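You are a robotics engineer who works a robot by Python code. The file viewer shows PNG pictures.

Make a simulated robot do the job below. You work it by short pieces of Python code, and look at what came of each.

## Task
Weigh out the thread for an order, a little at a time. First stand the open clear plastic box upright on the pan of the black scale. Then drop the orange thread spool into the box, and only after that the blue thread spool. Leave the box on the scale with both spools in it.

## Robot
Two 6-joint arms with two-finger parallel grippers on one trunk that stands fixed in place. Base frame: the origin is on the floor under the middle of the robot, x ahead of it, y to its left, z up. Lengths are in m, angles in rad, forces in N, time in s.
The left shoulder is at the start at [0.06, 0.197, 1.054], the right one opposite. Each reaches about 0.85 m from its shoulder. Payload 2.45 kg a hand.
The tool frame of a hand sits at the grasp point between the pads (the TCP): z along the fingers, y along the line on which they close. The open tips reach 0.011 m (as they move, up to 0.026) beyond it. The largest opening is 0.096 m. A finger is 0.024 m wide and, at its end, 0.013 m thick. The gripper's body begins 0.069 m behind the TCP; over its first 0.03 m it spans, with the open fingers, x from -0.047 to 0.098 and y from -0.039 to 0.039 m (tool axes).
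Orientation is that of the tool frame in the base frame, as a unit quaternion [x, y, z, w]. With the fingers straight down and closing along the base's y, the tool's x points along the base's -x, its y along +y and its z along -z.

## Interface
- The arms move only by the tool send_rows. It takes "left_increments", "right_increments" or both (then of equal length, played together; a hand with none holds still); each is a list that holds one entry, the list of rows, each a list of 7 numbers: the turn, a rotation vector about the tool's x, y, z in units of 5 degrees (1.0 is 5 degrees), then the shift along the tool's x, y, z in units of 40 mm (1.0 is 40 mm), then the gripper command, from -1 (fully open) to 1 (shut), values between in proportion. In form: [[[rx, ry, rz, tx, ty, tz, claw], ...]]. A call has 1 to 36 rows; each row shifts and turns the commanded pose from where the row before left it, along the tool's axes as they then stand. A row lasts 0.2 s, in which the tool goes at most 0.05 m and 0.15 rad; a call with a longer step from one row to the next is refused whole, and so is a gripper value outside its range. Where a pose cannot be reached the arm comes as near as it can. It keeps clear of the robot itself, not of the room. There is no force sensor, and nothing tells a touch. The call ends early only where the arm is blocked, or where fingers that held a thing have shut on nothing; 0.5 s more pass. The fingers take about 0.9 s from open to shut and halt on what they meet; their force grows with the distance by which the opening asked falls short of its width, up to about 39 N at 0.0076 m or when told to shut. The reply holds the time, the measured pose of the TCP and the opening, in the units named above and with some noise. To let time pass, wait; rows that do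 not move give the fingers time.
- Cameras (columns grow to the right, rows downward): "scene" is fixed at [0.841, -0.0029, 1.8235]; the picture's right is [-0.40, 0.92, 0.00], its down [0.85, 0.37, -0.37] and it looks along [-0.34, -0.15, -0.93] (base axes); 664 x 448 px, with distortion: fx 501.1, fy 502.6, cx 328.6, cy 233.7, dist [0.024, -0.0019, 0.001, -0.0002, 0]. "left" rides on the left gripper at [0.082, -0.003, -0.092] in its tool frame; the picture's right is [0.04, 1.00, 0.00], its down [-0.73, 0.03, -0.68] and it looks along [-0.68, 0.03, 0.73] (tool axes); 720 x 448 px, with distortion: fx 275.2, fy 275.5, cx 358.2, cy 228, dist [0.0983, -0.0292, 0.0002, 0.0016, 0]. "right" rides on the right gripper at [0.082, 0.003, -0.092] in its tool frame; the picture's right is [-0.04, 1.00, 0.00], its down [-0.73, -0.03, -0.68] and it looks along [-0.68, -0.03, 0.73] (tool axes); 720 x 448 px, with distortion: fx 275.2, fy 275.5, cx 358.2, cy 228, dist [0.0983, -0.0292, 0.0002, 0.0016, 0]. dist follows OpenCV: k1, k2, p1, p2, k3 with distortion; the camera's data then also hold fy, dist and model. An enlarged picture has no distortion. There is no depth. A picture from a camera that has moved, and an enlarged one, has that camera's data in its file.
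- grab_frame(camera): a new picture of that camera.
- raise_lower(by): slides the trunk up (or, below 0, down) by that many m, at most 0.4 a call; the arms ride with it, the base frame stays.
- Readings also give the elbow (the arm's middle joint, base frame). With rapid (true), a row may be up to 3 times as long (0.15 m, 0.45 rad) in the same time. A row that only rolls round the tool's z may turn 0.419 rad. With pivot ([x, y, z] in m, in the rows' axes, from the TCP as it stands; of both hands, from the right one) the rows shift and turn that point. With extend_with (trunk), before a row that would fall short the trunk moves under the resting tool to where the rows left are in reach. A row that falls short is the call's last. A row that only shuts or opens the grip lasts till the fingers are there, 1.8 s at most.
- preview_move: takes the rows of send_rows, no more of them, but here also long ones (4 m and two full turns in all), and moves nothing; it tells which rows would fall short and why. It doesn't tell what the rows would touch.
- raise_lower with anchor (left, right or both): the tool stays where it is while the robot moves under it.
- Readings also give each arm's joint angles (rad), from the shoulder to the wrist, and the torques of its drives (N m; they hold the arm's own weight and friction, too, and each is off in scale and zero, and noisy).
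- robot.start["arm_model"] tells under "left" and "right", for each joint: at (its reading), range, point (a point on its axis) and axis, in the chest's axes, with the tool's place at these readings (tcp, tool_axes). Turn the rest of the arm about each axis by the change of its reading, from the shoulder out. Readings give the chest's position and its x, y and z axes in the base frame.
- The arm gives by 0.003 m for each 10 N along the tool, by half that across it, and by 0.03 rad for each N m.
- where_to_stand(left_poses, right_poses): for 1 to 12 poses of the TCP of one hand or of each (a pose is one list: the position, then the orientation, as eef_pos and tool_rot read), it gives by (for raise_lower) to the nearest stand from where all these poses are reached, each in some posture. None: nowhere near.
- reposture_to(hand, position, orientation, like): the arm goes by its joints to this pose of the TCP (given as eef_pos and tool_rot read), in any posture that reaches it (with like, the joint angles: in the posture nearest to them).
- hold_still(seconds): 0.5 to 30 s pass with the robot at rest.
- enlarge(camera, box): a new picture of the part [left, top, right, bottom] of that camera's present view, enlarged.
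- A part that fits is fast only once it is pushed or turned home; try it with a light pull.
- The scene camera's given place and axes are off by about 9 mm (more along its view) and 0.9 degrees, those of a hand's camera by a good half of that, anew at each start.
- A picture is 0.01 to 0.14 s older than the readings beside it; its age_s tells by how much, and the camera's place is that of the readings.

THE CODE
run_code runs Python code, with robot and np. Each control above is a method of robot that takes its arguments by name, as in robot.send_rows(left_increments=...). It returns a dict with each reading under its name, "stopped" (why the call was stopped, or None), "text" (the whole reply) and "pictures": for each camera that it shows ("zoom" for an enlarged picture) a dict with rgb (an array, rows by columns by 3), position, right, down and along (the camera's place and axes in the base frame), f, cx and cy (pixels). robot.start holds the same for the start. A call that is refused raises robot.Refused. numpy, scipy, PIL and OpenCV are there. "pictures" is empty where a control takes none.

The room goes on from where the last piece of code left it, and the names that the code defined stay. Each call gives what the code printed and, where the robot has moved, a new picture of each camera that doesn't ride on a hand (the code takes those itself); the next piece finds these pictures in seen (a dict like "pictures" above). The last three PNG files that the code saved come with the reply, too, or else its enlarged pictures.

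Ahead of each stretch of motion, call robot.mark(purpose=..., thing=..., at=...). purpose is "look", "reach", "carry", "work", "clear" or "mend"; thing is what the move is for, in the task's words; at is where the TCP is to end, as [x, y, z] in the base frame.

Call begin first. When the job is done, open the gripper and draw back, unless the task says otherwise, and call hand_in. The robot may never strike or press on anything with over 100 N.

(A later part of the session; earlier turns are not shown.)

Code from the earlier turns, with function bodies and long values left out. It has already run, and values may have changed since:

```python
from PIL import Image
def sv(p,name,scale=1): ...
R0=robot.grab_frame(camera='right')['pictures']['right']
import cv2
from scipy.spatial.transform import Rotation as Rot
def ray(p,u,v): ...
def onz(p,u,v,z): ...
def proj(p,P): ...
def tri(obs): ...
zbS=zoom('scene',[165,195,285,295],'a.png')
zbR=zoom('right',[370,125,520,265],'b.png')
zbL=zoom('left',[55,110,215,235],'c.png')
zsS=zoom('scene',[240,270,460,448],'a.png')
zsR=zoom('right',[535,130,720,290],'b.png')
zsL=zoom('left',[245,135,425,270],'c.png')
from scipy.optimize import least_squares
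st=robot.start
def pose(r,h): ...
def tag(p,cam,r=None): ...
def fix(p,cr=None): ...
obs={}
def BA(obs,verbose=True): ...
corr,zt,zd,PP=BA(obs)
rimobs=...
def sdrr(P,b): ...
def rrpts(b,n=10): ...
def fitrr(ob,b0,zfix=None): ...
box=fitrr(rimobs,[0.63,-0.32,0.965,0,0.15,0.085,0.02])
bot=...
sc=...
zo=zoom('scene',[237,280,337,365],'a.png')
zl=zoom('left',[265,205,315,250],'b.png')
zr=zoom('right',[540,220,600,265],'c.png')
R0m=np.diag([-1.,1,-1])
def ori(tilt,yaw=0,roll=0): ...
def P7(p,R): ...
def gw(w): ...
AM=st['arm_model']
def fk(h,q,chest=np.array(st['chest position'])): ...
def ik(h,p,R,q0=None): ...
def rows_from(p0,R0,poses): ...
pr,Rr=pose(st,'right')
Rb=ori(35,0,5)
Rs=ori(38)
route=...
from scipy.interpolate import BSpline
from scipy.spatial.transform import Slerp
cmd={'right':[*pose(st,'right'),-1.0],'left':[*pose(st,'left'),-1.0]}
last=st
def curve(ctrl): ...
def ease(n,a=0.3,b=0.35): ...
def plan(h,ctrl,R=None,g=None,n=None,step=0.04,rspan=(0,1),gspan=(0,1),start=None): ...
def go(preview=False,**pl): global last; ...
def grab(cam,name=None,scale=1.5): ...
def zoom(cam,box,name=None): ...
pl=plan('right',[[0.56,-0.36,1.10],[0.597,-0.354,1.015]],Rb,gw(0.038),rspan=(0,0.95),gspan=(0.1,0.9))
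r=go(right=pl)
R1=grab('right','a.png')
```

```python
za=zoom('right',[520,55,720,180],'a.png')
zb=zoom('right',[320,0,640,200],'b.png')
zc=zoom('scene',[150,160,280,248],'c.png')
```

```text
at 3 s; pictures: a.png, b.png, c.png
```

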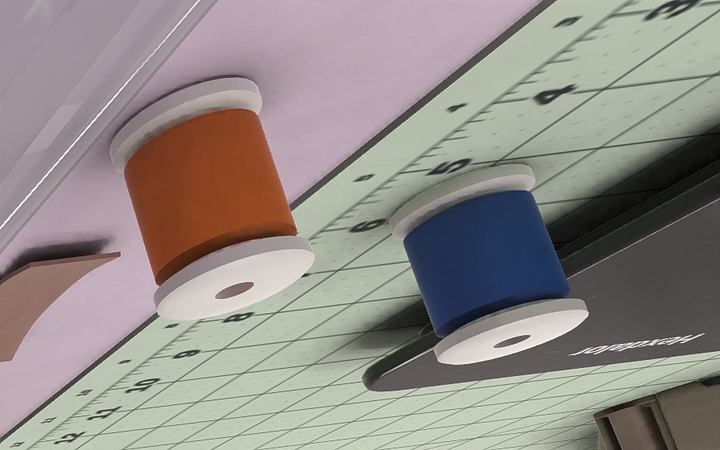

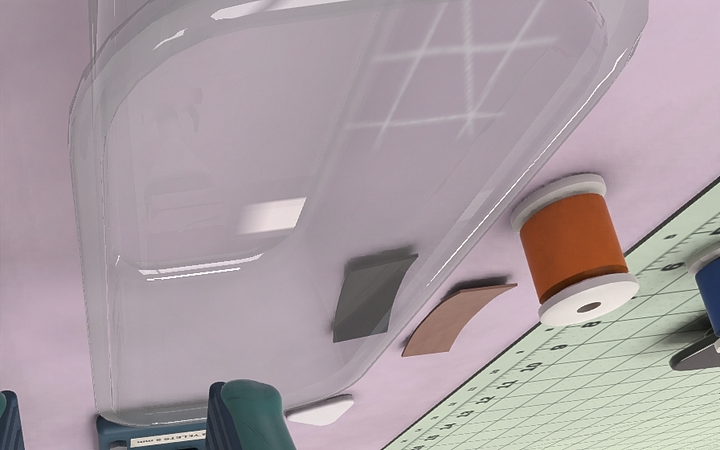

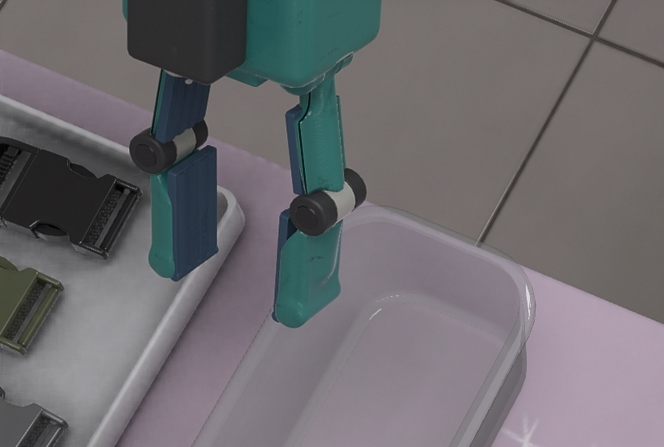

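```python
r1=last
obs['t_C'].append((zb,386,123)); obs['t_D'].append((zb,471,117))
obs['blue']=[(zo,443.5,363),(zr,421,305),(zl,343,267),(za,511,342)]
obs['orange']=[(zo,224.5,113.5),(za,235,290)]
R1['rd']=r1; zc['rd']=r1
# knuckle caps: (picture, hand pose, side x, side y, width key, u, v)
kn=[(R1,pose(r1,'right'),1,-1,0,408/1.5,373/1.5),(R1,pose(r1,'right'),1,1,0,702/1.5,365/1.5),
    (zc,pose(r1,'right'),-1,-1,0,146,153),(zc,pose(r1,'right'),-1,1,0,308,215),
    (R0,pose(st,'right'),1,-1,1,238/1.5,437/1.5),(R0,pose(st,'right'),1,1,1,893/1.5,420/1.5)]
def BA(obs,verbose=True):
    names=list(obs); P0=np.array([tri([(fix(p),u,v) for p,u,v in obs[n]])[0] for n in names])
    def unpack(x): return {c:x[6*i:6*i+6] for i,c in enumerate(('scene','left','right'))},x[18],x[19],x[20:24],x[24:].reshape(-1,3)
    def res(x):
        cr,zt,zd,k,P=unpack(x); out=[]; cache={}
        def F(p):
            if id(p) not in cache: cache[id(p)]=fix(p,cr)
            return cache[id(p)]
        sg=lambda p:max(1.0,p['f']*(0.002 if p['cam']!='scene' else 0.0005))
        for c,s in (('scene',1),('left',.55),('right',.55)):
            out+=list(cr[c][:3]/(0.006*s))+list(cr[c][3:]/(0.0095*s))
        for n,X in zip(names,P):
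            for p,u,v in obs[n]: out+=list((proj(F(p),X)-[u,v])/sg(p))
            if n.startswith('t_'): out.append((X[2]-zt)/0.0003)
            if n.startswith('m_'): out.append((X[2]-zt-0.002)/0.001)
            if n.startswith('d_'): out.append((X[2]-zd)/0.0003)
        for p,(hp,hR),sx,sy,o,u,v in kn:
            X=hp+hR@[sx*k[0],sy*(k[1]+(0.0479 if o else 0.01865)),k[2+o]]
            out+=list((proj(F(p),X)-[u,v])/(1.5*sg(p)))
        return np.array(out)
    x0=np.r_[corr['scene'],corr['left'],corr['right'],0.91,0.93,0.016,0.008,-0.025,-0.038,P0.ravel()]
    s=least_squares(res,x0,x_scale=0.001,loss='soft_l1')
    cr,zt,zd,k,P=unpack(s.x)
    sd=np.sqrt(np.diag(np.linalg.inv(s.jac.T@s.jac)))
    print('cost',s.cost,len(s.fun),'zt',zt,sd[18],'zd',zd,'k',k.round(4),s.fun[-12:].round(1))
    for c in cr: print(c,cr[c].round(4))
    for i,(n,X) in enumerate(zip(names,P)): print(n,X.round(4),sd[24+3*i:27+3*i].round(4))
    return cr,zt,zd,dict(zip(names,P))
corr,zt,zd,PP=BA(obs)
rimobs.append((zb,[(69,130),(75,90),(78,250),(93,395),(102,417),(130,425),(190,423),(330,397),(420,306),(480,236),(600,104),(640,45)]))
box=fitrr(rimobs,box)
botobs=[(zbR,[(250,90),(265,66),(300,52),(350,50),(390,52)]),(zbL,[(285,60),(340,61),(385,68),(415,88),(440,130),(480,215),(514,292)]),(zbS,[(458,175),(400,292),(345,390),(320,414),(295,420)])]
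bot=fitrr(botobs,bot,zfix=zt+0.002)
def overlay(p,curves,name,scale=1.5):
    im=cv2.resize(np.ascontiguousarray(p['rgb']),None,fx=scale,fy=scale,interpolation=cv2.INTER_CUBIC); q=fix(p)
    for C in curves:
        C=np.array(C); 
        if len(C)>1: C=np.concatenate([np.linspace(a,b,4,endpoint=False) for a,b in zip(C,np.roll(C,-1,0))])
        for X in C:
            u=(proj(q,X)+.5)*scale-.5
            if np.all(np.abs(u)<5000): cv2.circle(im,(int(round(u[0])),int(round(u[1]))),1 if len(C)>1 else 3,(255,255,0),-1)
    Image.fromarray(im).save(name)
overlay(zb,[rrpts(box),rrpts(bot)],'a.png'); overlay(zbS,[rrpts(box),rrpts(bot)],'b.png'); overlay(zbL,[rrpts(box),rrpts(bot)],'c.png')
```

```text
cost 14.448923267334317 133 zt 0.9021047534153664 0.0020683688303644128 zd 0.9212666091317893 k [ 0.0138  0.0133 -0.0246 -0.0394] [ 0.7  0.2  1.7 -0.5 -0.1 -0.  -0.1 -0.1 -0.5  0.2 -1.   0.1]
scene [ 0.0015  0.0027  0.0005  0.0079 -0.0066  0.0053]
left [-0.0004 -0.0037 -0.0013  0.0004 -0.0002 -0.0006]
right [-0.0012 -0.0027  0.0046  0.0037  0.0072  0.0093]
t_A [ 0.5968 -0.2633  0.9021] [0.002  0.001  0.0021]
t_B [ 0.5987 -0.2378  0.9021] [0.002  0.001  0.0021]
t_C [ 0.6431 -0.2624  0.9021] [0.0021 0.0009 0.0021]
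t_D [ 0.6447 -0.2374  0.9022] [0.0022 0.001  0.0021]
m_corner [ 0.5955 -0.1075  0.903 ] [0.0021 0.0016 0.0023]
T [ 0.6443 -0.0065  0.9237] [0.0023 0.002  0.0023]
d_0 [0.6328 0.0186 0.9212] [0.0023 0.0021 0.0022]
d_1 [0.632  0.0784 0.9213] [0.0023 0.0024 0.0022]
d_2 [0.6564 0.0794 0.9213] [0.0024 0.0024 0.0022]
d_3 [0.6568 0.0187 0.9213] [0.0023 0.0021 0.0022]
blue [ 0.7369 -0.0805  0.9468] [0.0024 0.0017 0.0016]
e_or [ 0.8751 -0.5065  0.9106] [0.0031 0.0013 0.0023]
e_gr [ 0.8367 -0.5051  0.9107] [0.0029 0.0012 0.0023]
e_br [ 0.7612 -0.5046  0.9116] [0.0026 0.0014 0.0025]
orange [ 0.6907 -0.1829  0.9447] [0.0022 0.0012 0.0017]
[ 0.6298 -0.3101  0.96   -0.0038  0.1637  0.0917  0.0265] rms 0.0012
[ 0.6298 -0.3109  0.9041 -0.0052  0.1433  0.0728  0.022 ] rms 0.00036
at 3 s; pictures: a.png, b.png, c.png
```

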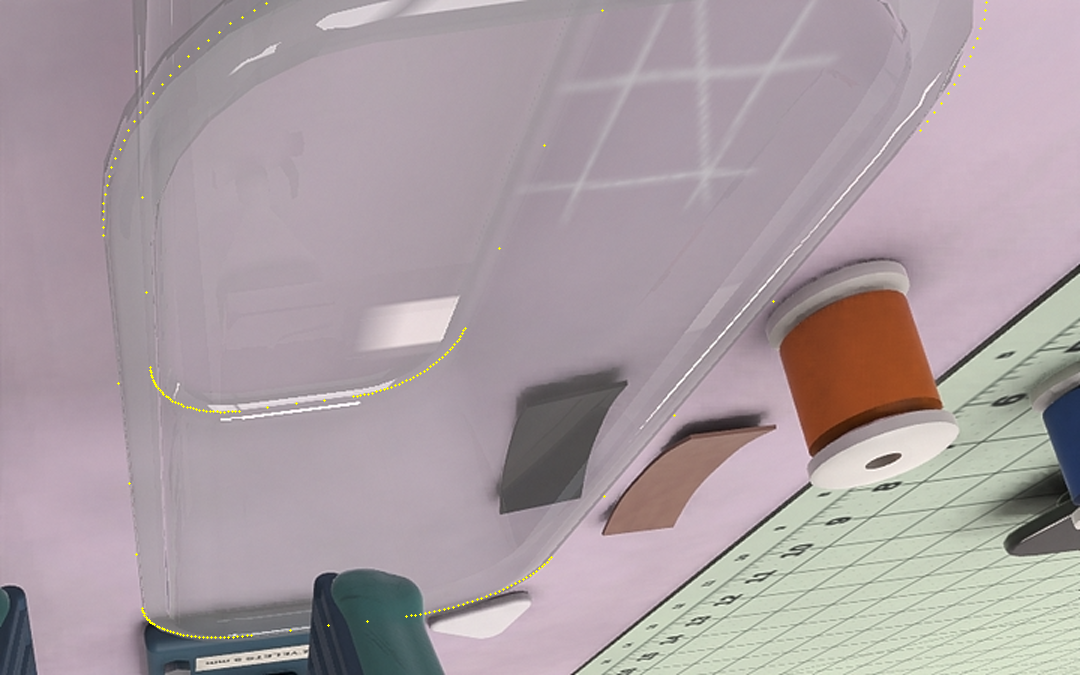

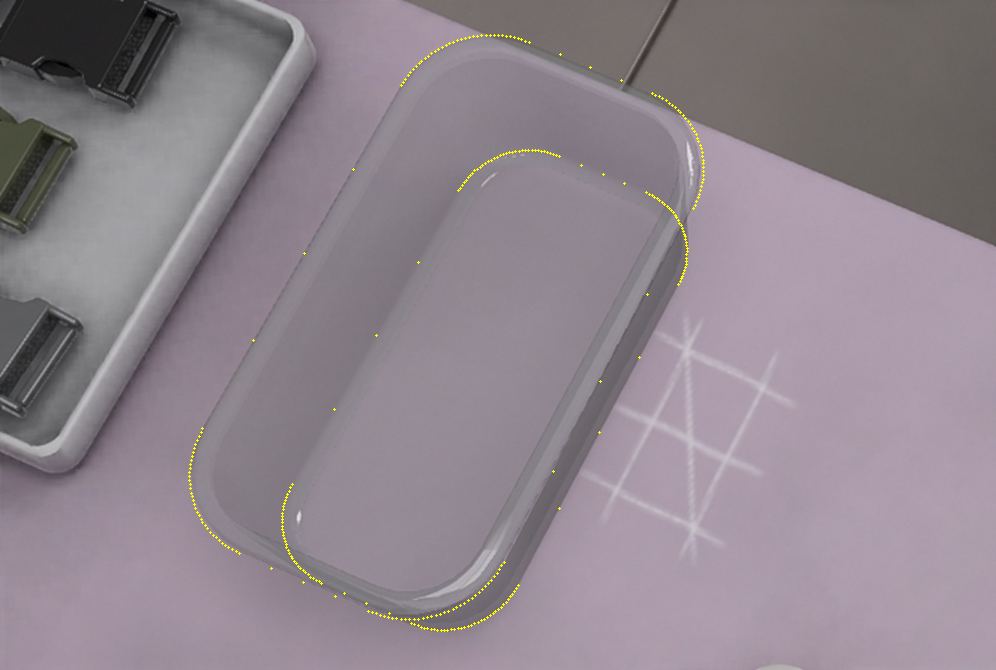

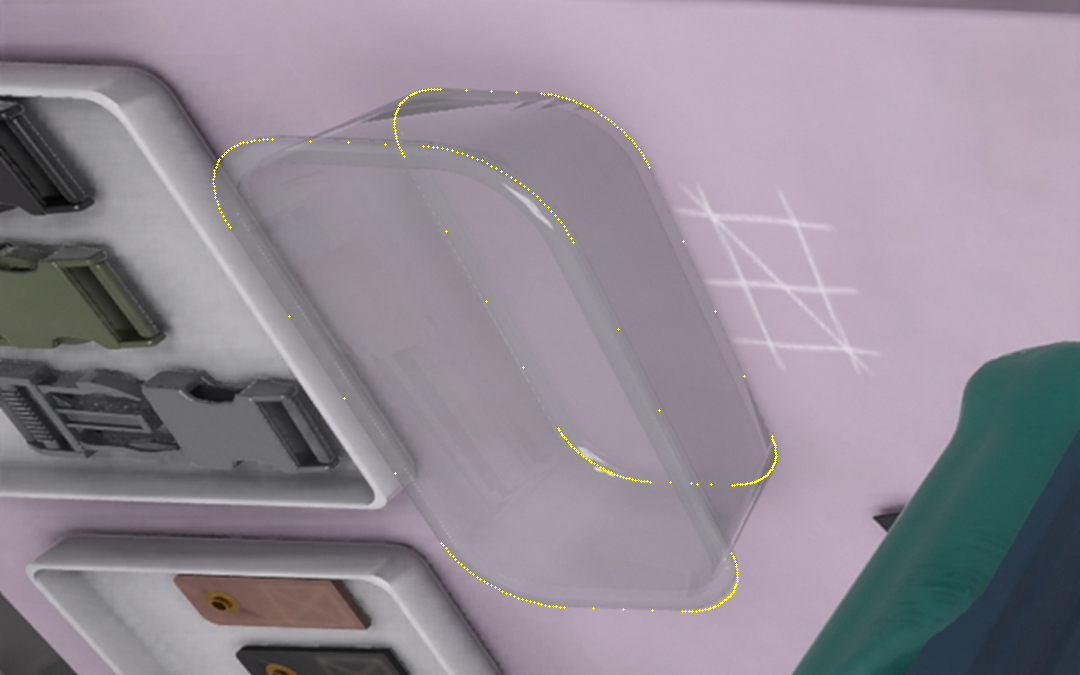

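```python
robot.mark(purpose='reach',thing='clear plastic box',at=[0.618,-0.3535,0.961])
pl=plan('right',[[0.61,-0.3540,0.985],[0.619,-0.3535,0.960]],Rb,gw(0.03),n=4,gspan=(0.5,1))
pl.append((pl[-1][0],Rb,1.0))
r=go(right=pl); rg=r
R2=grab('right','a.png'); zc2=zoom('scene',[150,180,290,295],'b.png'); zl2=zoom('left',[35,90,215,235],'c.png')
overlay(R2,[rrpts(box),rrpts(bot)],'a.png'); overlay(zc2,[rrpts(box),rrpts(bot)],'b.png'); overlay(zl2,[rrpts(box),rrpts(bot)],'c.png')
```

```text
stopped: None t 4.5 chest [0.0008, 0.0005, 1.0521]
right pos [ 0.6191 -0.3523  0.9631] err [0.0001 0.0012 0.0031] rot err deg [-0.04  0.06 -0.11] w 0.0129 [0.29, 0.51, 0.0, 1.658, -0.134, 0.319, -0.258] [-3.19, -16.45, 0.56, -4.7, -0.16, -0.72, -0.05]
at 5 s; pictures: scene, a.png, b.png, c.png
```

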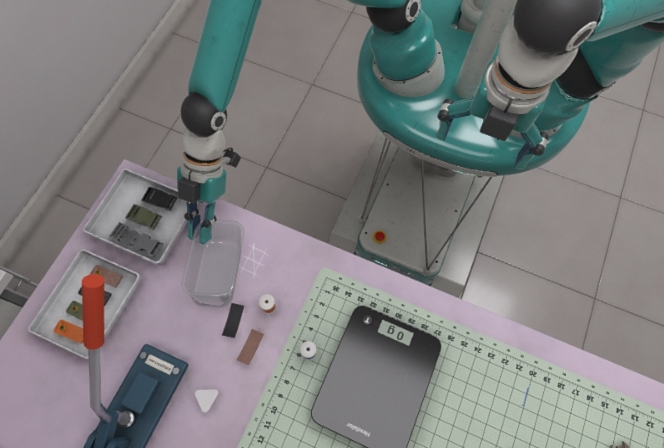

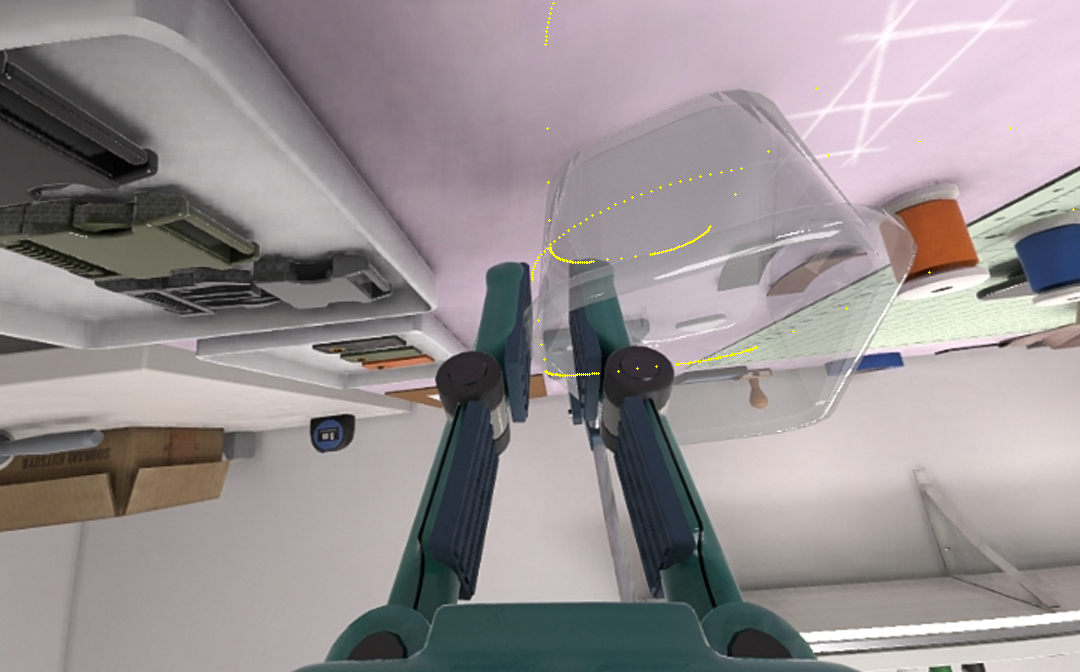

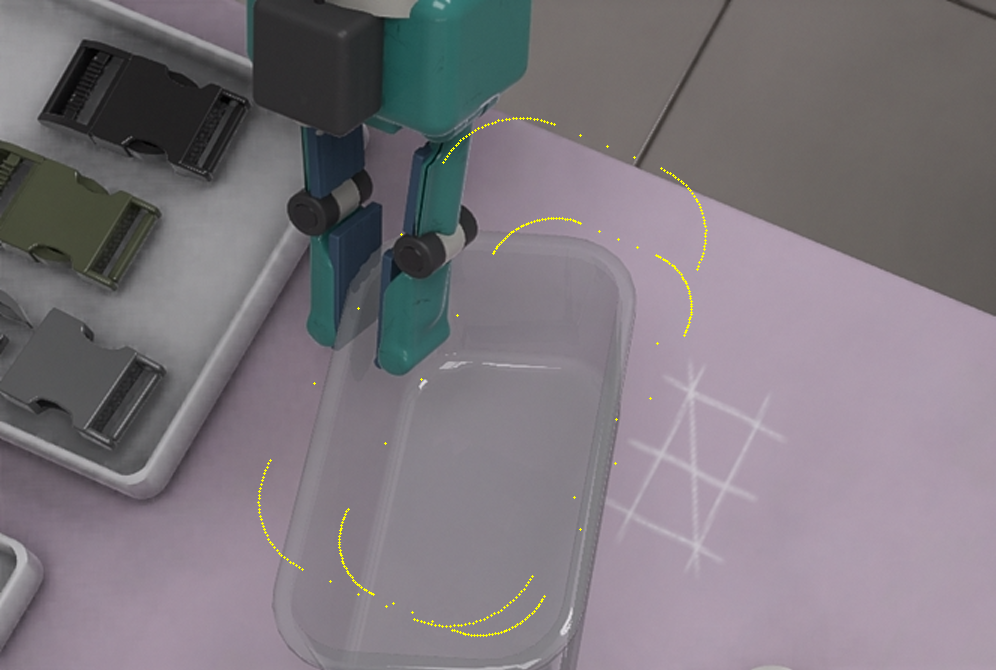

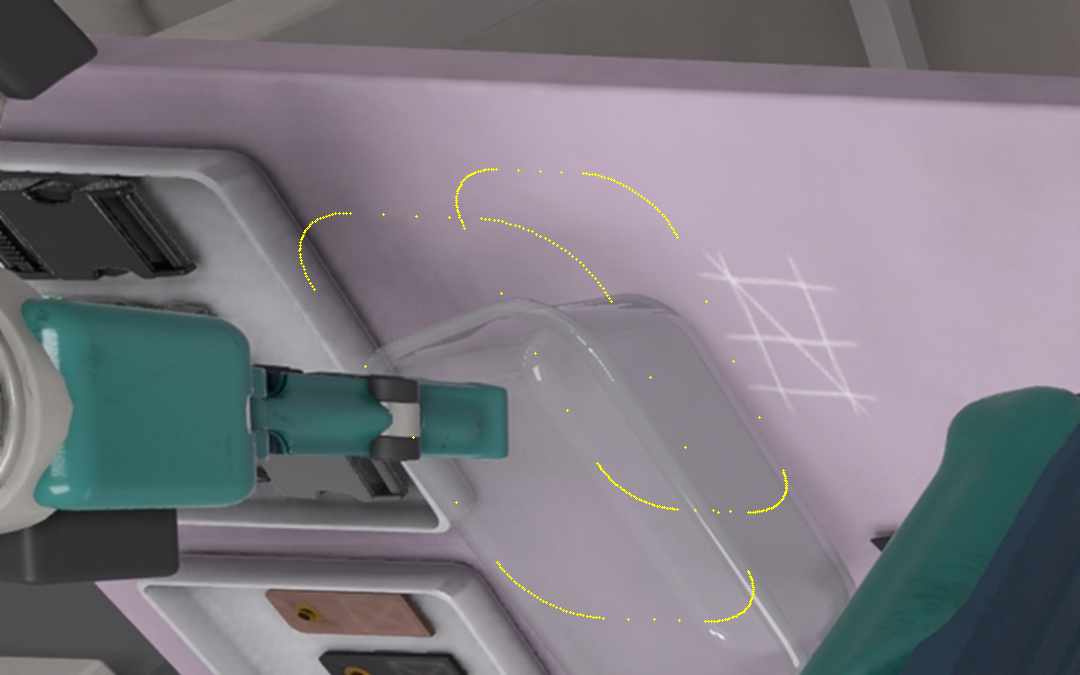

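```python
print(r['text'])
s3=zoom('scene',[160,200,280,320],'a.png'); l3=zoom('left',[60,130,230,280],'b.png'); r3=zoom('right',[280,40,660,310],'c.png')
for p,n in ((s3,'a.png'),(l3,'b.png'),(r3,'c.png')):
    im=p['rgb'].astype(float); im=np.clip((im-130)*1.8+130,0,255).astype(np.uint8); Image.fromarray(im).resize((im.shape[1]*2,im.shape[0]*2),Image.LANCZOS).save(n)
```

```text
time_s: 4.5
left_eef_pos: [0.4353, 0.0491, 1.2483]
left_tool_rot: [0.0, 1.0, -0.002, 0.0]
left_grip_width: 0.0961
left_joint angles: [-0.642, 0.487, 0.0, 0.99, -0.288, 1.866, 0.586]
left_joint torques: [-4.36, -9.66, -0.15, -4.92, -0.02, 0.08, 0.03]
left_elbow: [0.2089, 0.1871, 1.3556]
right_eef_pos: [0.6191, -0.3523, 0.9631]
right_tool_rot: [0.014, 0.953, 0.041, 0.3]
right_grip_width: 0.0129
right_joint angles: [0.29, 0.51, 0.0, 1.658, -0.134, 0.319, -0.258]
right_joint torques: [-3.19, -16.45, 0.56, -4.7, -0.16, -0.72, -0.05]
right_elbow: [0.246, -0.3424, 1.2923]
right joints allow a turn about the tool's z of: [3.316, -2.793]
trunk travel left (down, up): [-0.529, 0.061]
chest position: [0.0008, 0.0005, 1.0521]
chest axes: [[1.0, -0.0001, -0.0005], [0.0001, 1.0, -0.0001], [0.0005, 0.0001, 1.0]]
at 5 s; pictures: a.png, b.png, c.png
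```

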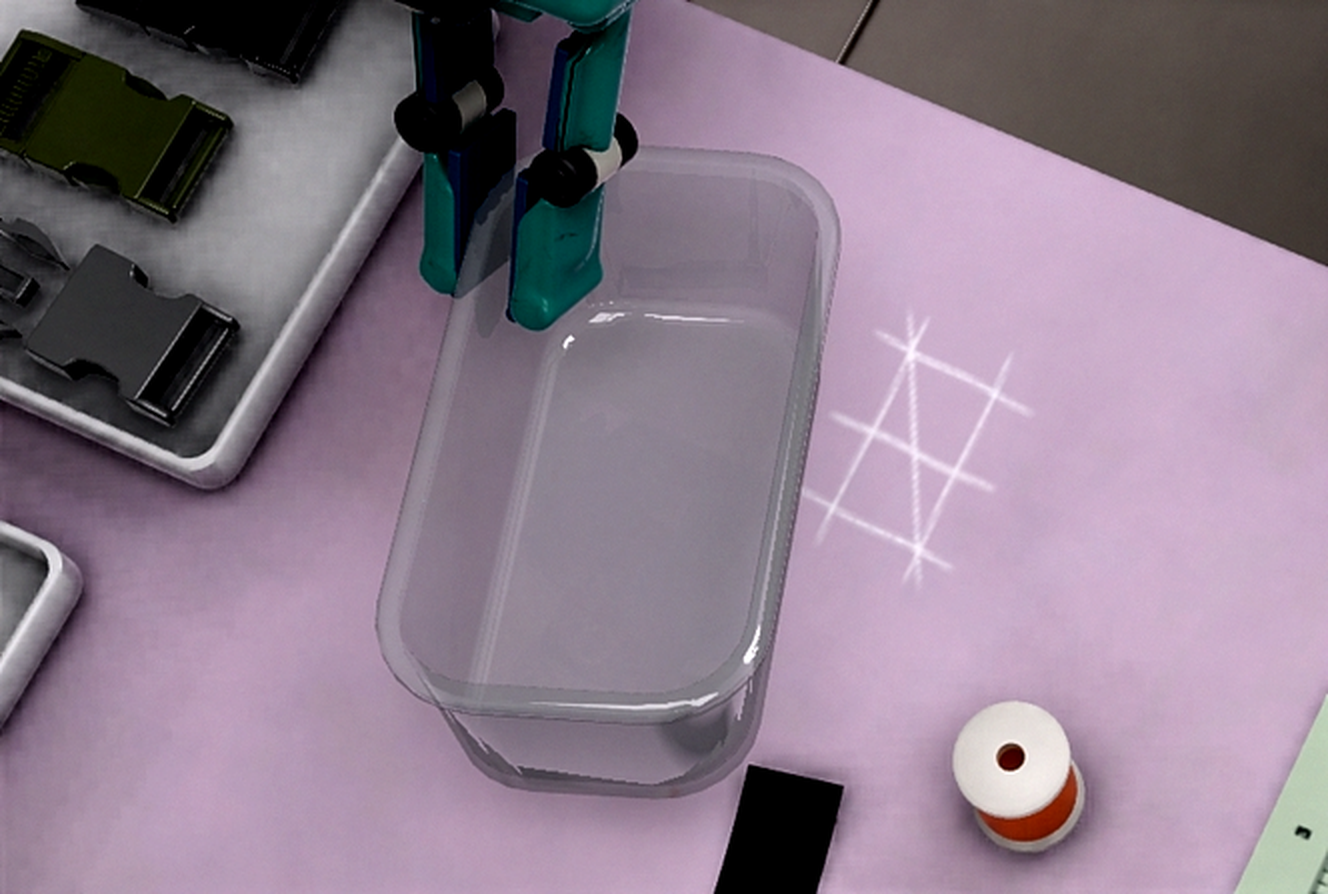

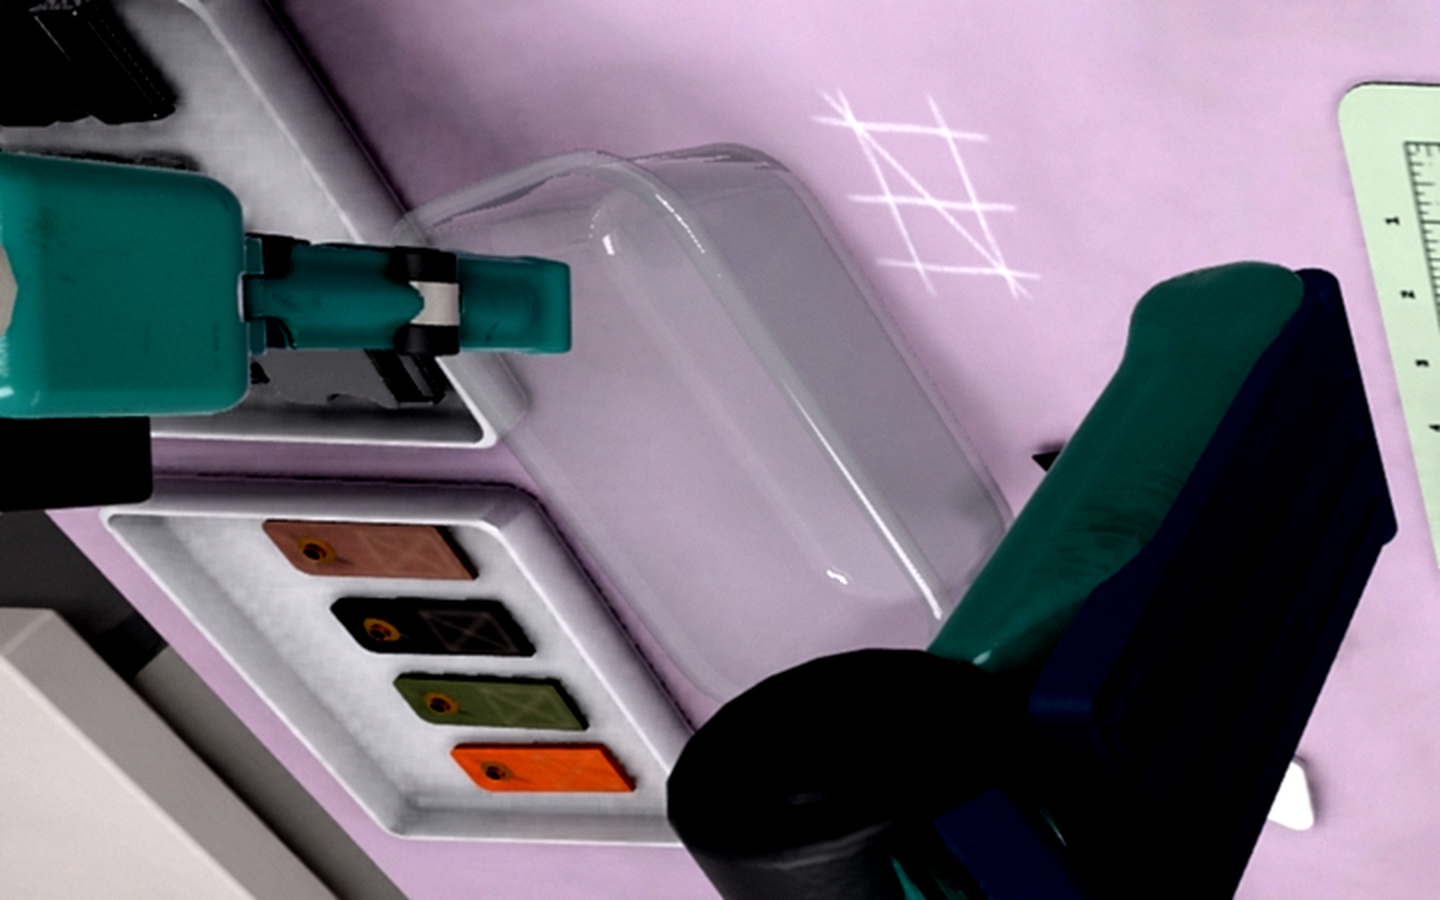

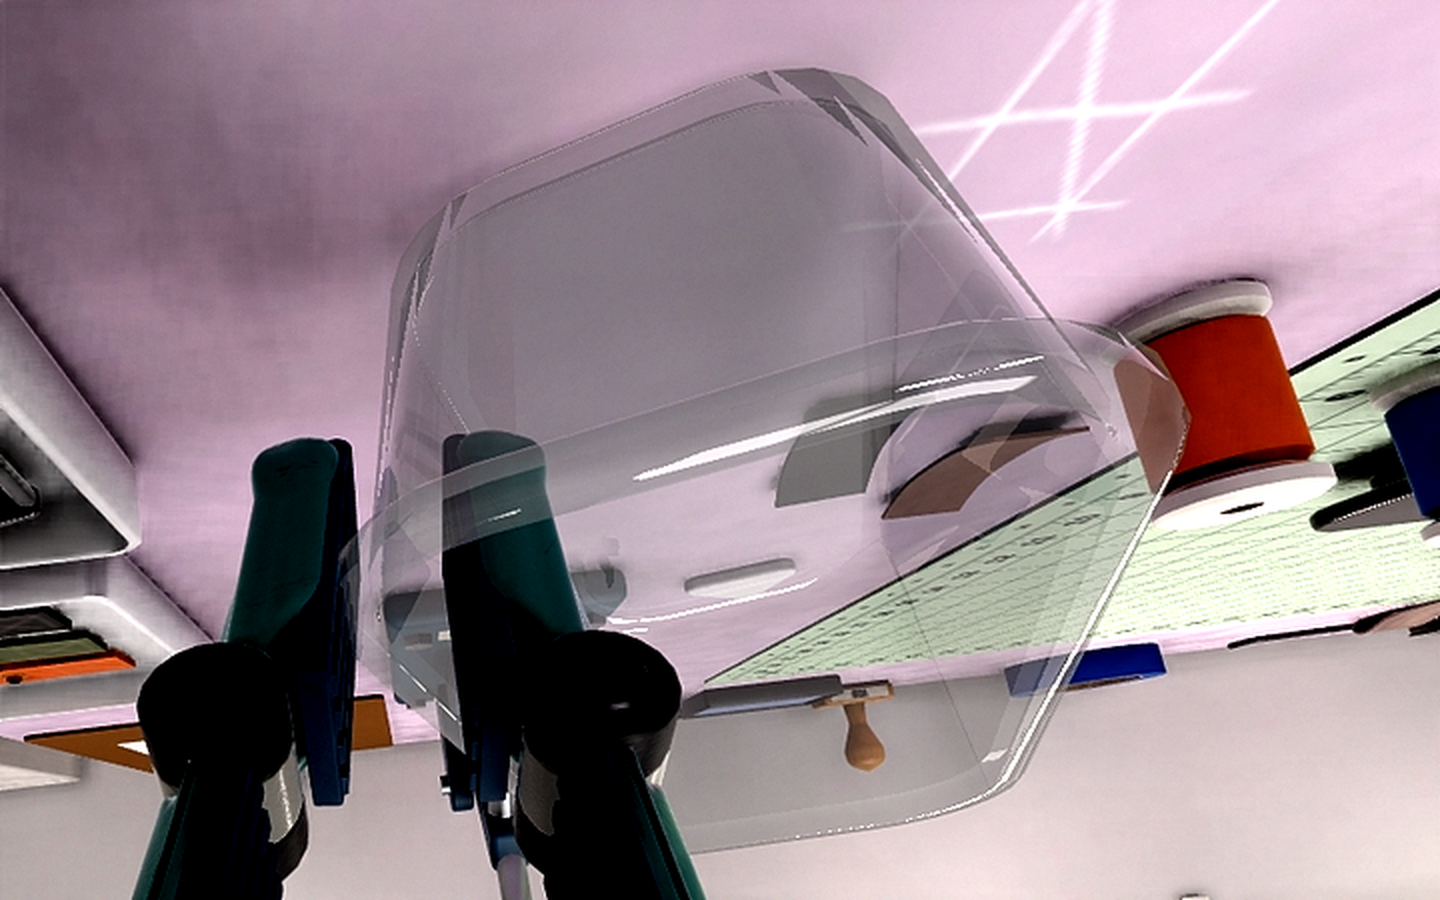

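```python
H=box[2]-zt
rimL=np.r_[0,0,H,0,box[4:]]; botL=np.r_[0,0,0.002,0,bot[4:]]
def dense(C,step=0.001):
    return np.concatenate([np.linspace(a,b,max(1,int(np.linalg.norm(b-a)/step)),endpoint=False) for a,b in zip(C,np.roll(C,-1,0))])
MOD={'rim':rrpts(rimL,12),'bot':rrpts(botL,12)}
def projN(p,P): return np.array([proj(p,X) for X in P])
def segd(U,q):
    A=U;B=np.roll(U,-1,0);d=B-A;t=np.clip(((q-A)*d).sum(1)/((d*d).sum(1)+1e-12),0,1);e=A+t[:,None]*d-q;n=np.linalg.norm(e,axis=1);i=n.argmin()
    return n[i]*np.sign(d[i,0]*e[i,1]-d[i,1]*e[i,0])
def boxcurves(x): 
    R=Rot.from_euler('xyz',x[3:],degrees=True).as_matrix(); return {k:v@R.T+x[:3] for k,v in MOD.items()}
def fitbox(ob,x0):
    fo=[(fix(p),k,np.array(pts,float)/s) for p,k,s,pts in ob]
    def res(x):
        C=boxcurves(x); out=[]
        for p,k,pts in fo:
            U=projN(p,C[k]); sc_=((x[:3]-p['position'])@p['along'])/p['f']
            out+=[segd(U,q)*sc_ for q in pts]
        return np.array(out)
    s=least_squares(res,np.array(x0,float),x_scale=[.01]*3+[5]*3,loss='soft_l1',f_scale=0.001); print(s.x.round(4),'rms',np.sqrt(np.mean(s.fun**2)).round(5)); return s.x
ob=[(s3,'rim',2,[(680,147),(770,155),(820,185),(841,235),(815,400),(770,620),(745,680),(700,714),(640,723),(470,714),(410,690),(377,620),(410,470),(455,297)]),
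(s3,'bot',2,[(500,783),(580,795),(670,798),(730,775)]),
(l3,'rim',2,[(393,235),(410,212),(500,176),(580,149),(630,160),(500,440),(600,570),(690,680)]),
(l3,'bot',2,[(730,143),(780,163),(850,270),(1000,500)]),
(r3,'rim',2,[(1185,440),(1100,630),(1020,785),(920,825),(720,851)]),
(r3,'bot',2,[(450,200),(600,130),(760,72),(830,72)])]
bx=fitbox(ob,[0.68,-0.31,0.93,-10,-15,10])
C=boxcurves(bx); print('lowest',C['bot'][C['bot'][:,2].argmin()],'zt',zt)
hp,hR=pose(last,'right'); Rbx=Rot.from_euler('xyz',bx[3:],degrees=True).as_matrix()
print('TCP in box',Rbx.T@(hp-bx[:3]),'axes',(Rbx.T@hR).round(2))
for p,n in ((s3,'a.png'),(l3,'b.png'),(r3,'c.png')): overlay(p,list(C.values()),n)
```

```text
[  0.675   -0.2944   0.9213  -1.755  -15.8678  21.1856] rms 0.00126
lowest [ 0.60421161 -0.30296695  0.90314684] zt 0.9021047534153664
TCP in box [-0.05883219 -0.03563019  0.05914655] axes [[-0.87  0.37  0.31]
 [ 0.35  0.93 -0.11]
 [-0.33  0.01 -0.94]]
at 5 s; pictures: a.png, b.png, c.png
```

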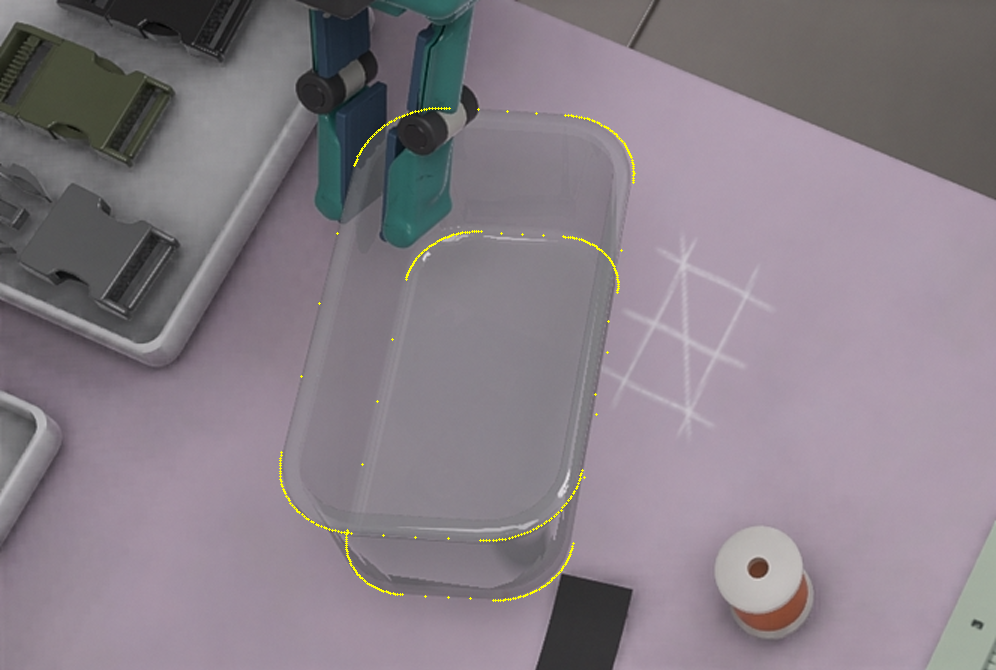

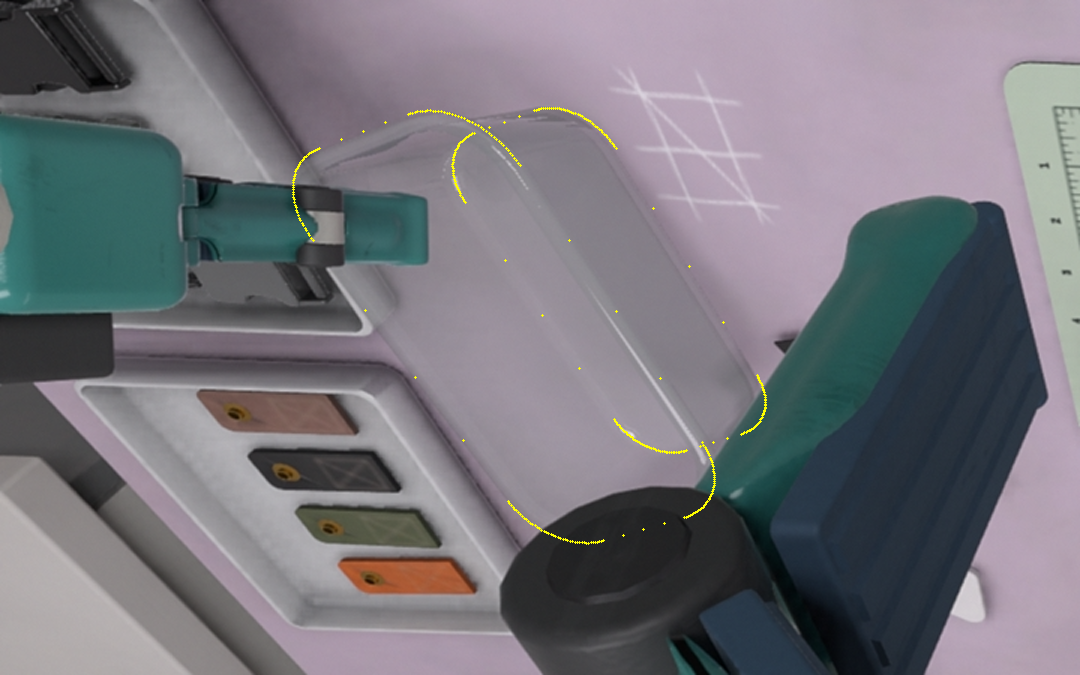

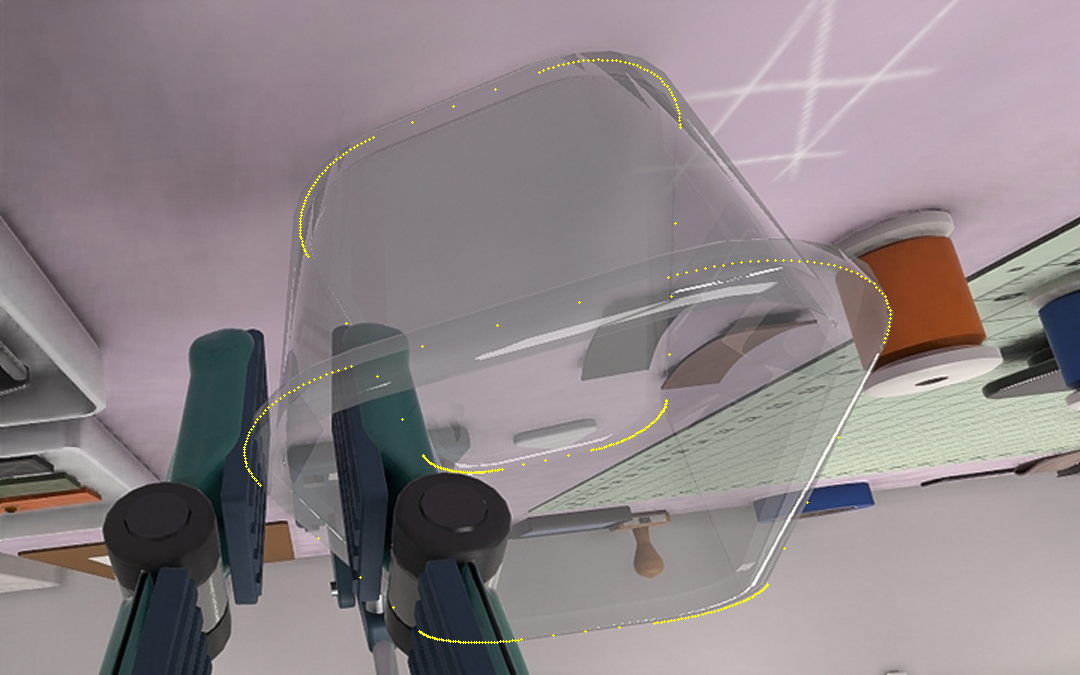

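```python
g1=robot.grab_frame(camera='right'); print(g1['text'][:200])
print('diff',np.abs(cv2.GaussianBlur(g1['pictures']['right']['rgb'],(5,5),0).astype(float)-cv2.GaussianBlur(R2['rgb'],(5,5),0)).max())
scobs=[(zsS,[(365,90),(345,97),(332,118),(285,232),(238,345),(235,368),(250,388),(310,417),(360,440),(490,415),(530,295),(562,200),(560,175),(540,156),(460,124),(390,95)]),(zsL,[(272,160),(282,270),(292,385),(300,402),(330,407),(420,409),(515,412),(538,400),(560,285),(581,175),(570,150),(540,141),(420,137),(305,133)]),(zsR,[(500,128),(460,148),(400,228),(330,325),(520,406),(570,385),(640,312),(715,232),(600,123),(700,119)])]
sc=fitrr(scobs,sc,zfix=zd-0.001)
def rel(bx,r):
    hp,hR=pose(r,'right'); Rb_=Rot.from_euler('xyz',bx[3:],degrees=True).as_matrix(); return Rb_.T@(hp-bx[:3]),Rb_.T@hR
tb,Rhb=rel(bx,last)
def hand_for(b):
    Rb_=Rot.from_euler('xyz',b[3:],degrees=True).as_matrix(); return np.array(b[:3])+Rb_@tb,Rb_@Rhb
route=[]
for b in ([0.675,-0.28,0.985,0,-10,15],[0.72,0.0,0.985,0,-6,5],[0.736,0.044,0.945,0,-2,2],[0.74,0.046,0.921,0,0,1]):
    p,R=hand_for(b); route.append((p,R,1.0))
    for dz in (0,0.05):
        q,e=ik('right',p-[0,0,dz],R); print(b,dz,p.round(3),q.round(2),round(e,4))
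Rl=ori(0,-25); pL=np.array([0.46,0.22,1.235])
go(preview=True,right=route,left=[(pL,Rl,-1.0)]*4)
```

```text
taken
diff 17.0
[0.7292 0.0485 0.9203 0.0087 0.2215 0.1704 0.0212] rms 0.00203
[0.675, -0.28, 0.985, 0, -10, 15] 0 [ 0.618 -0.332  1.033] [ 0.16  0.45  0.    1.51 -0.35  0.64  0.11] 0.0
[0.675, -0.28, 0.985, 0, -10, 15] 0.05 [ 0.618 -0.332  1.033] [ 0.19  0.51  0.    1.59 -0.4   0.51  0.15] 0.0
[0.72, 0.0, 0.985, 0, -6, 5] 0 [ 0.659 -0.041  1.038] [-0.42  0.86  0.    1.11 -0.66  1.01  0.96] 0.0
[0.72, 0.0, 0.985, 0, -6, 5] 0.05 [ 0.659 -0.041  1.038] [-0.39  0.89  0.    1.21 -0.72  0.89  1.04] 0.0
[0.736, 0.044, 0.945, 0, -2, 2] 0 [0.676 0.006 1.002] [-0.46  1.12  0.    0.74 -0.6   1.2   0.94] 0.0
[0.736, 0.044, 0.945, 0, -2, 2] 0.05 [0.676 0.006 1.002] [-0.43  1.14  0.    0.87 -0.64  1.06  1.02] 0.0
[0.74, 0.046, 0.921, 0, 0, 1] 0 [0.682 0.009 0.98 ] [-0.44  1.21  0.    0.62 -0.58  1.25  0.92] 0.0
[0.74, 0.046, 0.921, 0, 0, 1] 0.05 [0.682 0.009 0.98 ] [-0.42  1.23  0.    0.75 -0.61  1.12  0.99] 0.0
every row is in reach
at 5 s; pictures: scene
```

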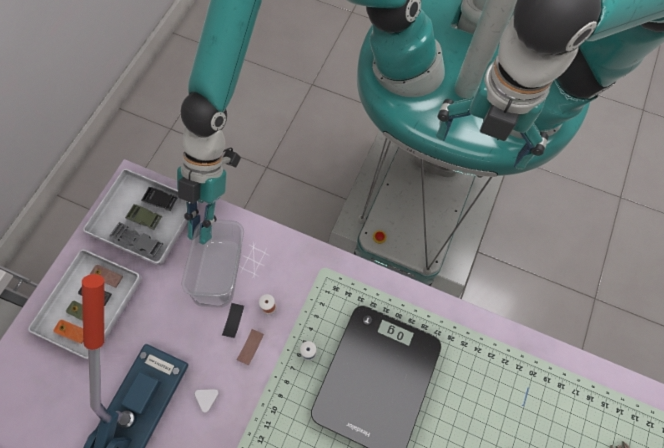

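```python
robot.mark(purpose='carry',thing='clear plastic box',at=[0.682,0.009,0.98])
p,R=hand_for([0.677,-0.29,0.982,0,-11,16])
pl=plan('right',[cmd['right'][0]+[0,0,0.04],p-[0,0,0.002]],R,1.0,n=5,rspan=(0.15,1))
r=go(right=pl)
def box_from_hand(r):
    hp,hR=pose(r,'right'); Rb_=hR@Rhb.T; return np.r_[hp-Rb_@tb,Rot.from_matrix(Rb_).as_euler('xyz',degrees=True)]
b2=box_from_hand(r); print(b2.round(3)); C=boxcurves(b2)
s4=zoom('scene',[150,190,280,320]); l4=zoom('left',[30,130,230,300]); r4=zoom('right',[280,40,660,310])
for p,n in ((s4,'a.png'),(l4,'b.png'),(r4,'c.png')): overlay(p,list(C.values()),n)
```

```text
stopped: None t 6.0 chest [0.0011, 0.0004, 1.0521]
right pos [ 0.6196 -0.3431  1.031 ] err [-0.0009  0.0002  0.0042] rot err deg [ 0.11  0.03 -0.13] w 0.0106 [0.187, 0.454, 0.0, 1.497, -0.3, 0.628, 0.031] [-3.6, -17.04, 0.45, -5.37, 0.1, -1.22, 0.04]
[  0.676  -0.29    0.984   0.117 -11.007  15.85 ]
at 6 s; pictures: scene, a.png, b.png, c.png
```

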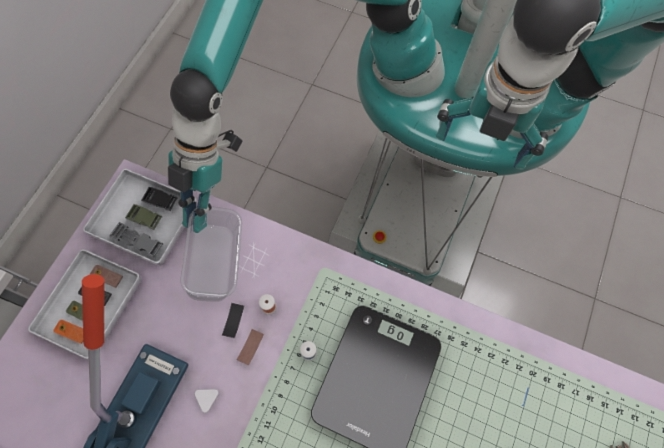

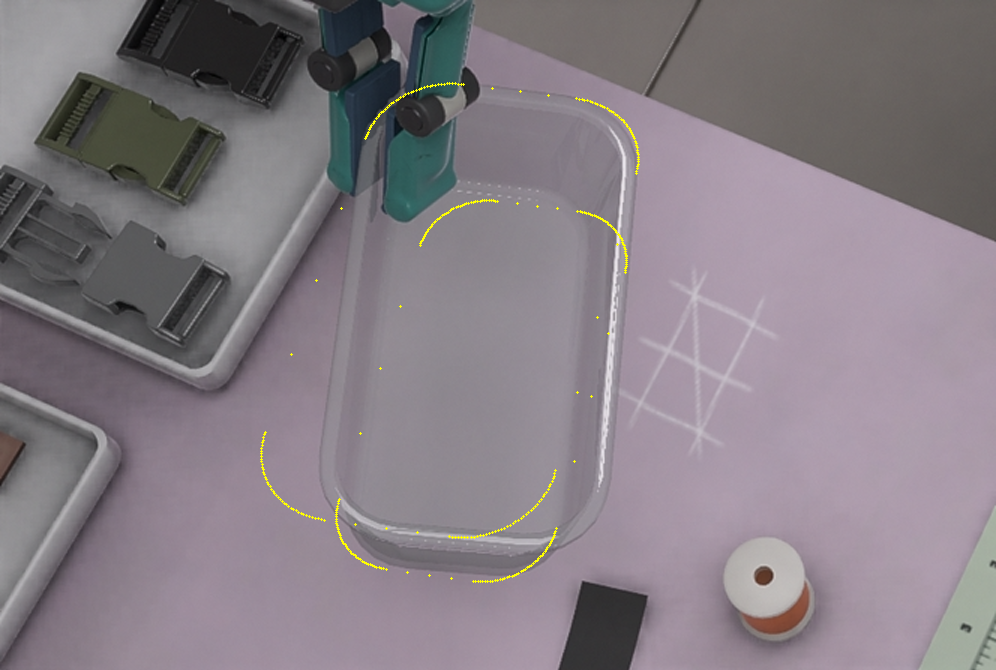

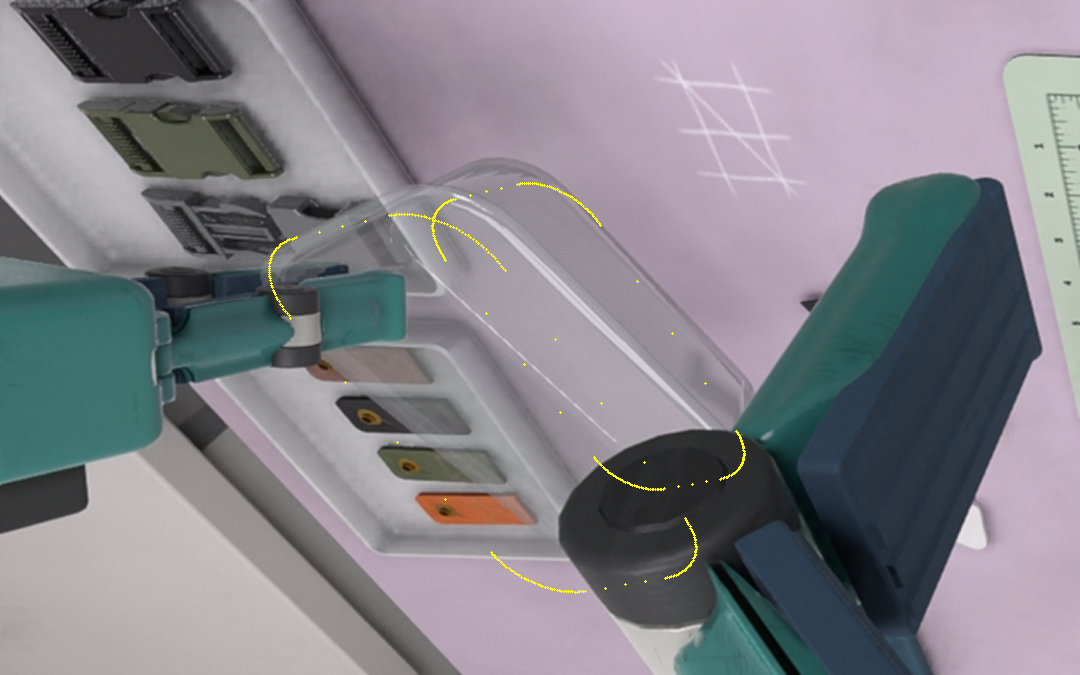

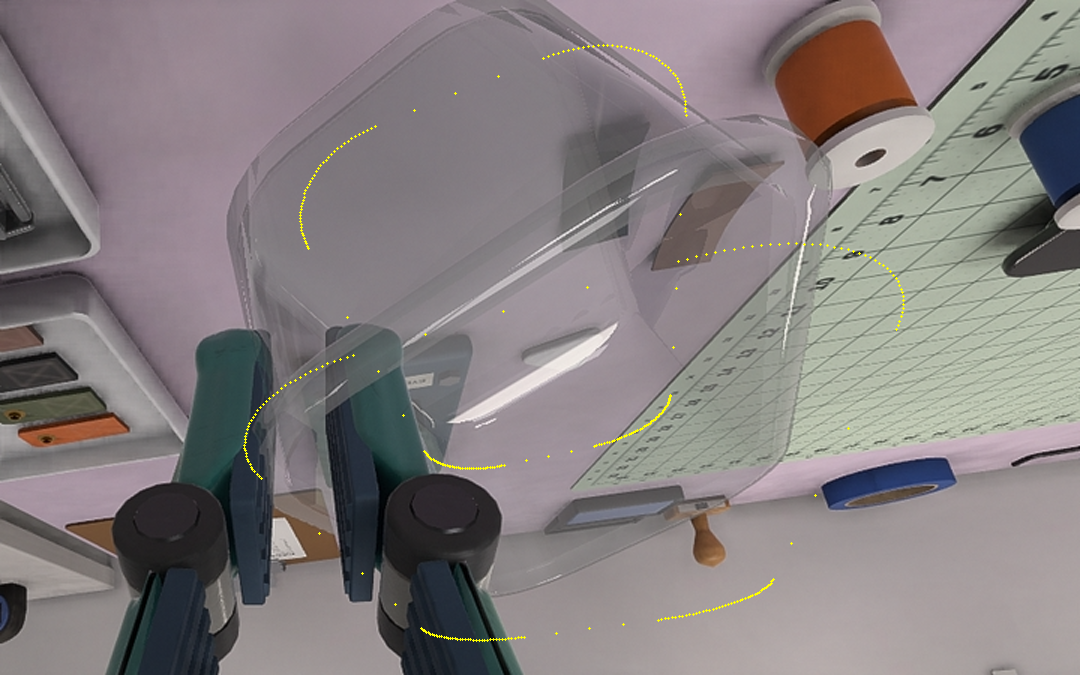

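```python
def enh(p,n,s=2):
    im=p['rgb'].astype(float); im=np.clip((im-130)*1.8+130,0,255).astype(np.uint8); Image.fromarray(im).resize((int(im.shape[1]*s),int(im.shape[0]*s)),Image.LANCZOS).save(n)
ob=[(s4,'rim',1.5,[(500,87),(570,95),(615,117),(637,165),(625,320),(607,490),(595,522),(560,549),(520,553),(380,538),(340,520),(320,470),(335,340),(353,200)]),
(s4,'bot',1.5,[(390,565),(450,572),(510,577)]),
(l4,'rim',1.5,[(262,265),(280,243),(340,212),(400,186),(430,183)]),
(l4,'bot',1.5,[(490,158),(530,165),(620,255),(740,378)]),
(r4,'rim',1.5,[(831,190),(812,330),(790,450),(765,485),(600,565),(510,594)]),
(r4,'bot',1.5,[(228,220),(245,170),(340,85),(440,8)])]
bx2=fitbox(ob,b2+[0,0,0,-12,0,8]); C=boxcurves(bx2)
print('lowest',C['bot'][C['bot'][:,2].argmin()])
tb2,Rhb2=rel(bx2,last); print(tb2,Rhb2.round(2))
r5=zoom('right',[280,40,660,310]); s5=zoom('scene',[150,190,280,320])
for p,n in ((s5,'a.png'),(l4,'b.png'),(r5,'c.png')): overlay(p,list(C.values()),n)
```

```text
[  0.6726  -0.2997   0.9724 -15.1373  -5.1515  23.473 ] rms 0.00096
lowest [ 0.60828485 -0.28971888  0.96004821]
[-0.06032449 -0.03482691  0.05719369] [[-0.78  0.49  0.39]
 [ 0.55  0.83  0.07]
 [-0.29  0.27 -0.92]]
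at 6 s; pictures: a.png, b.png, c.png
```

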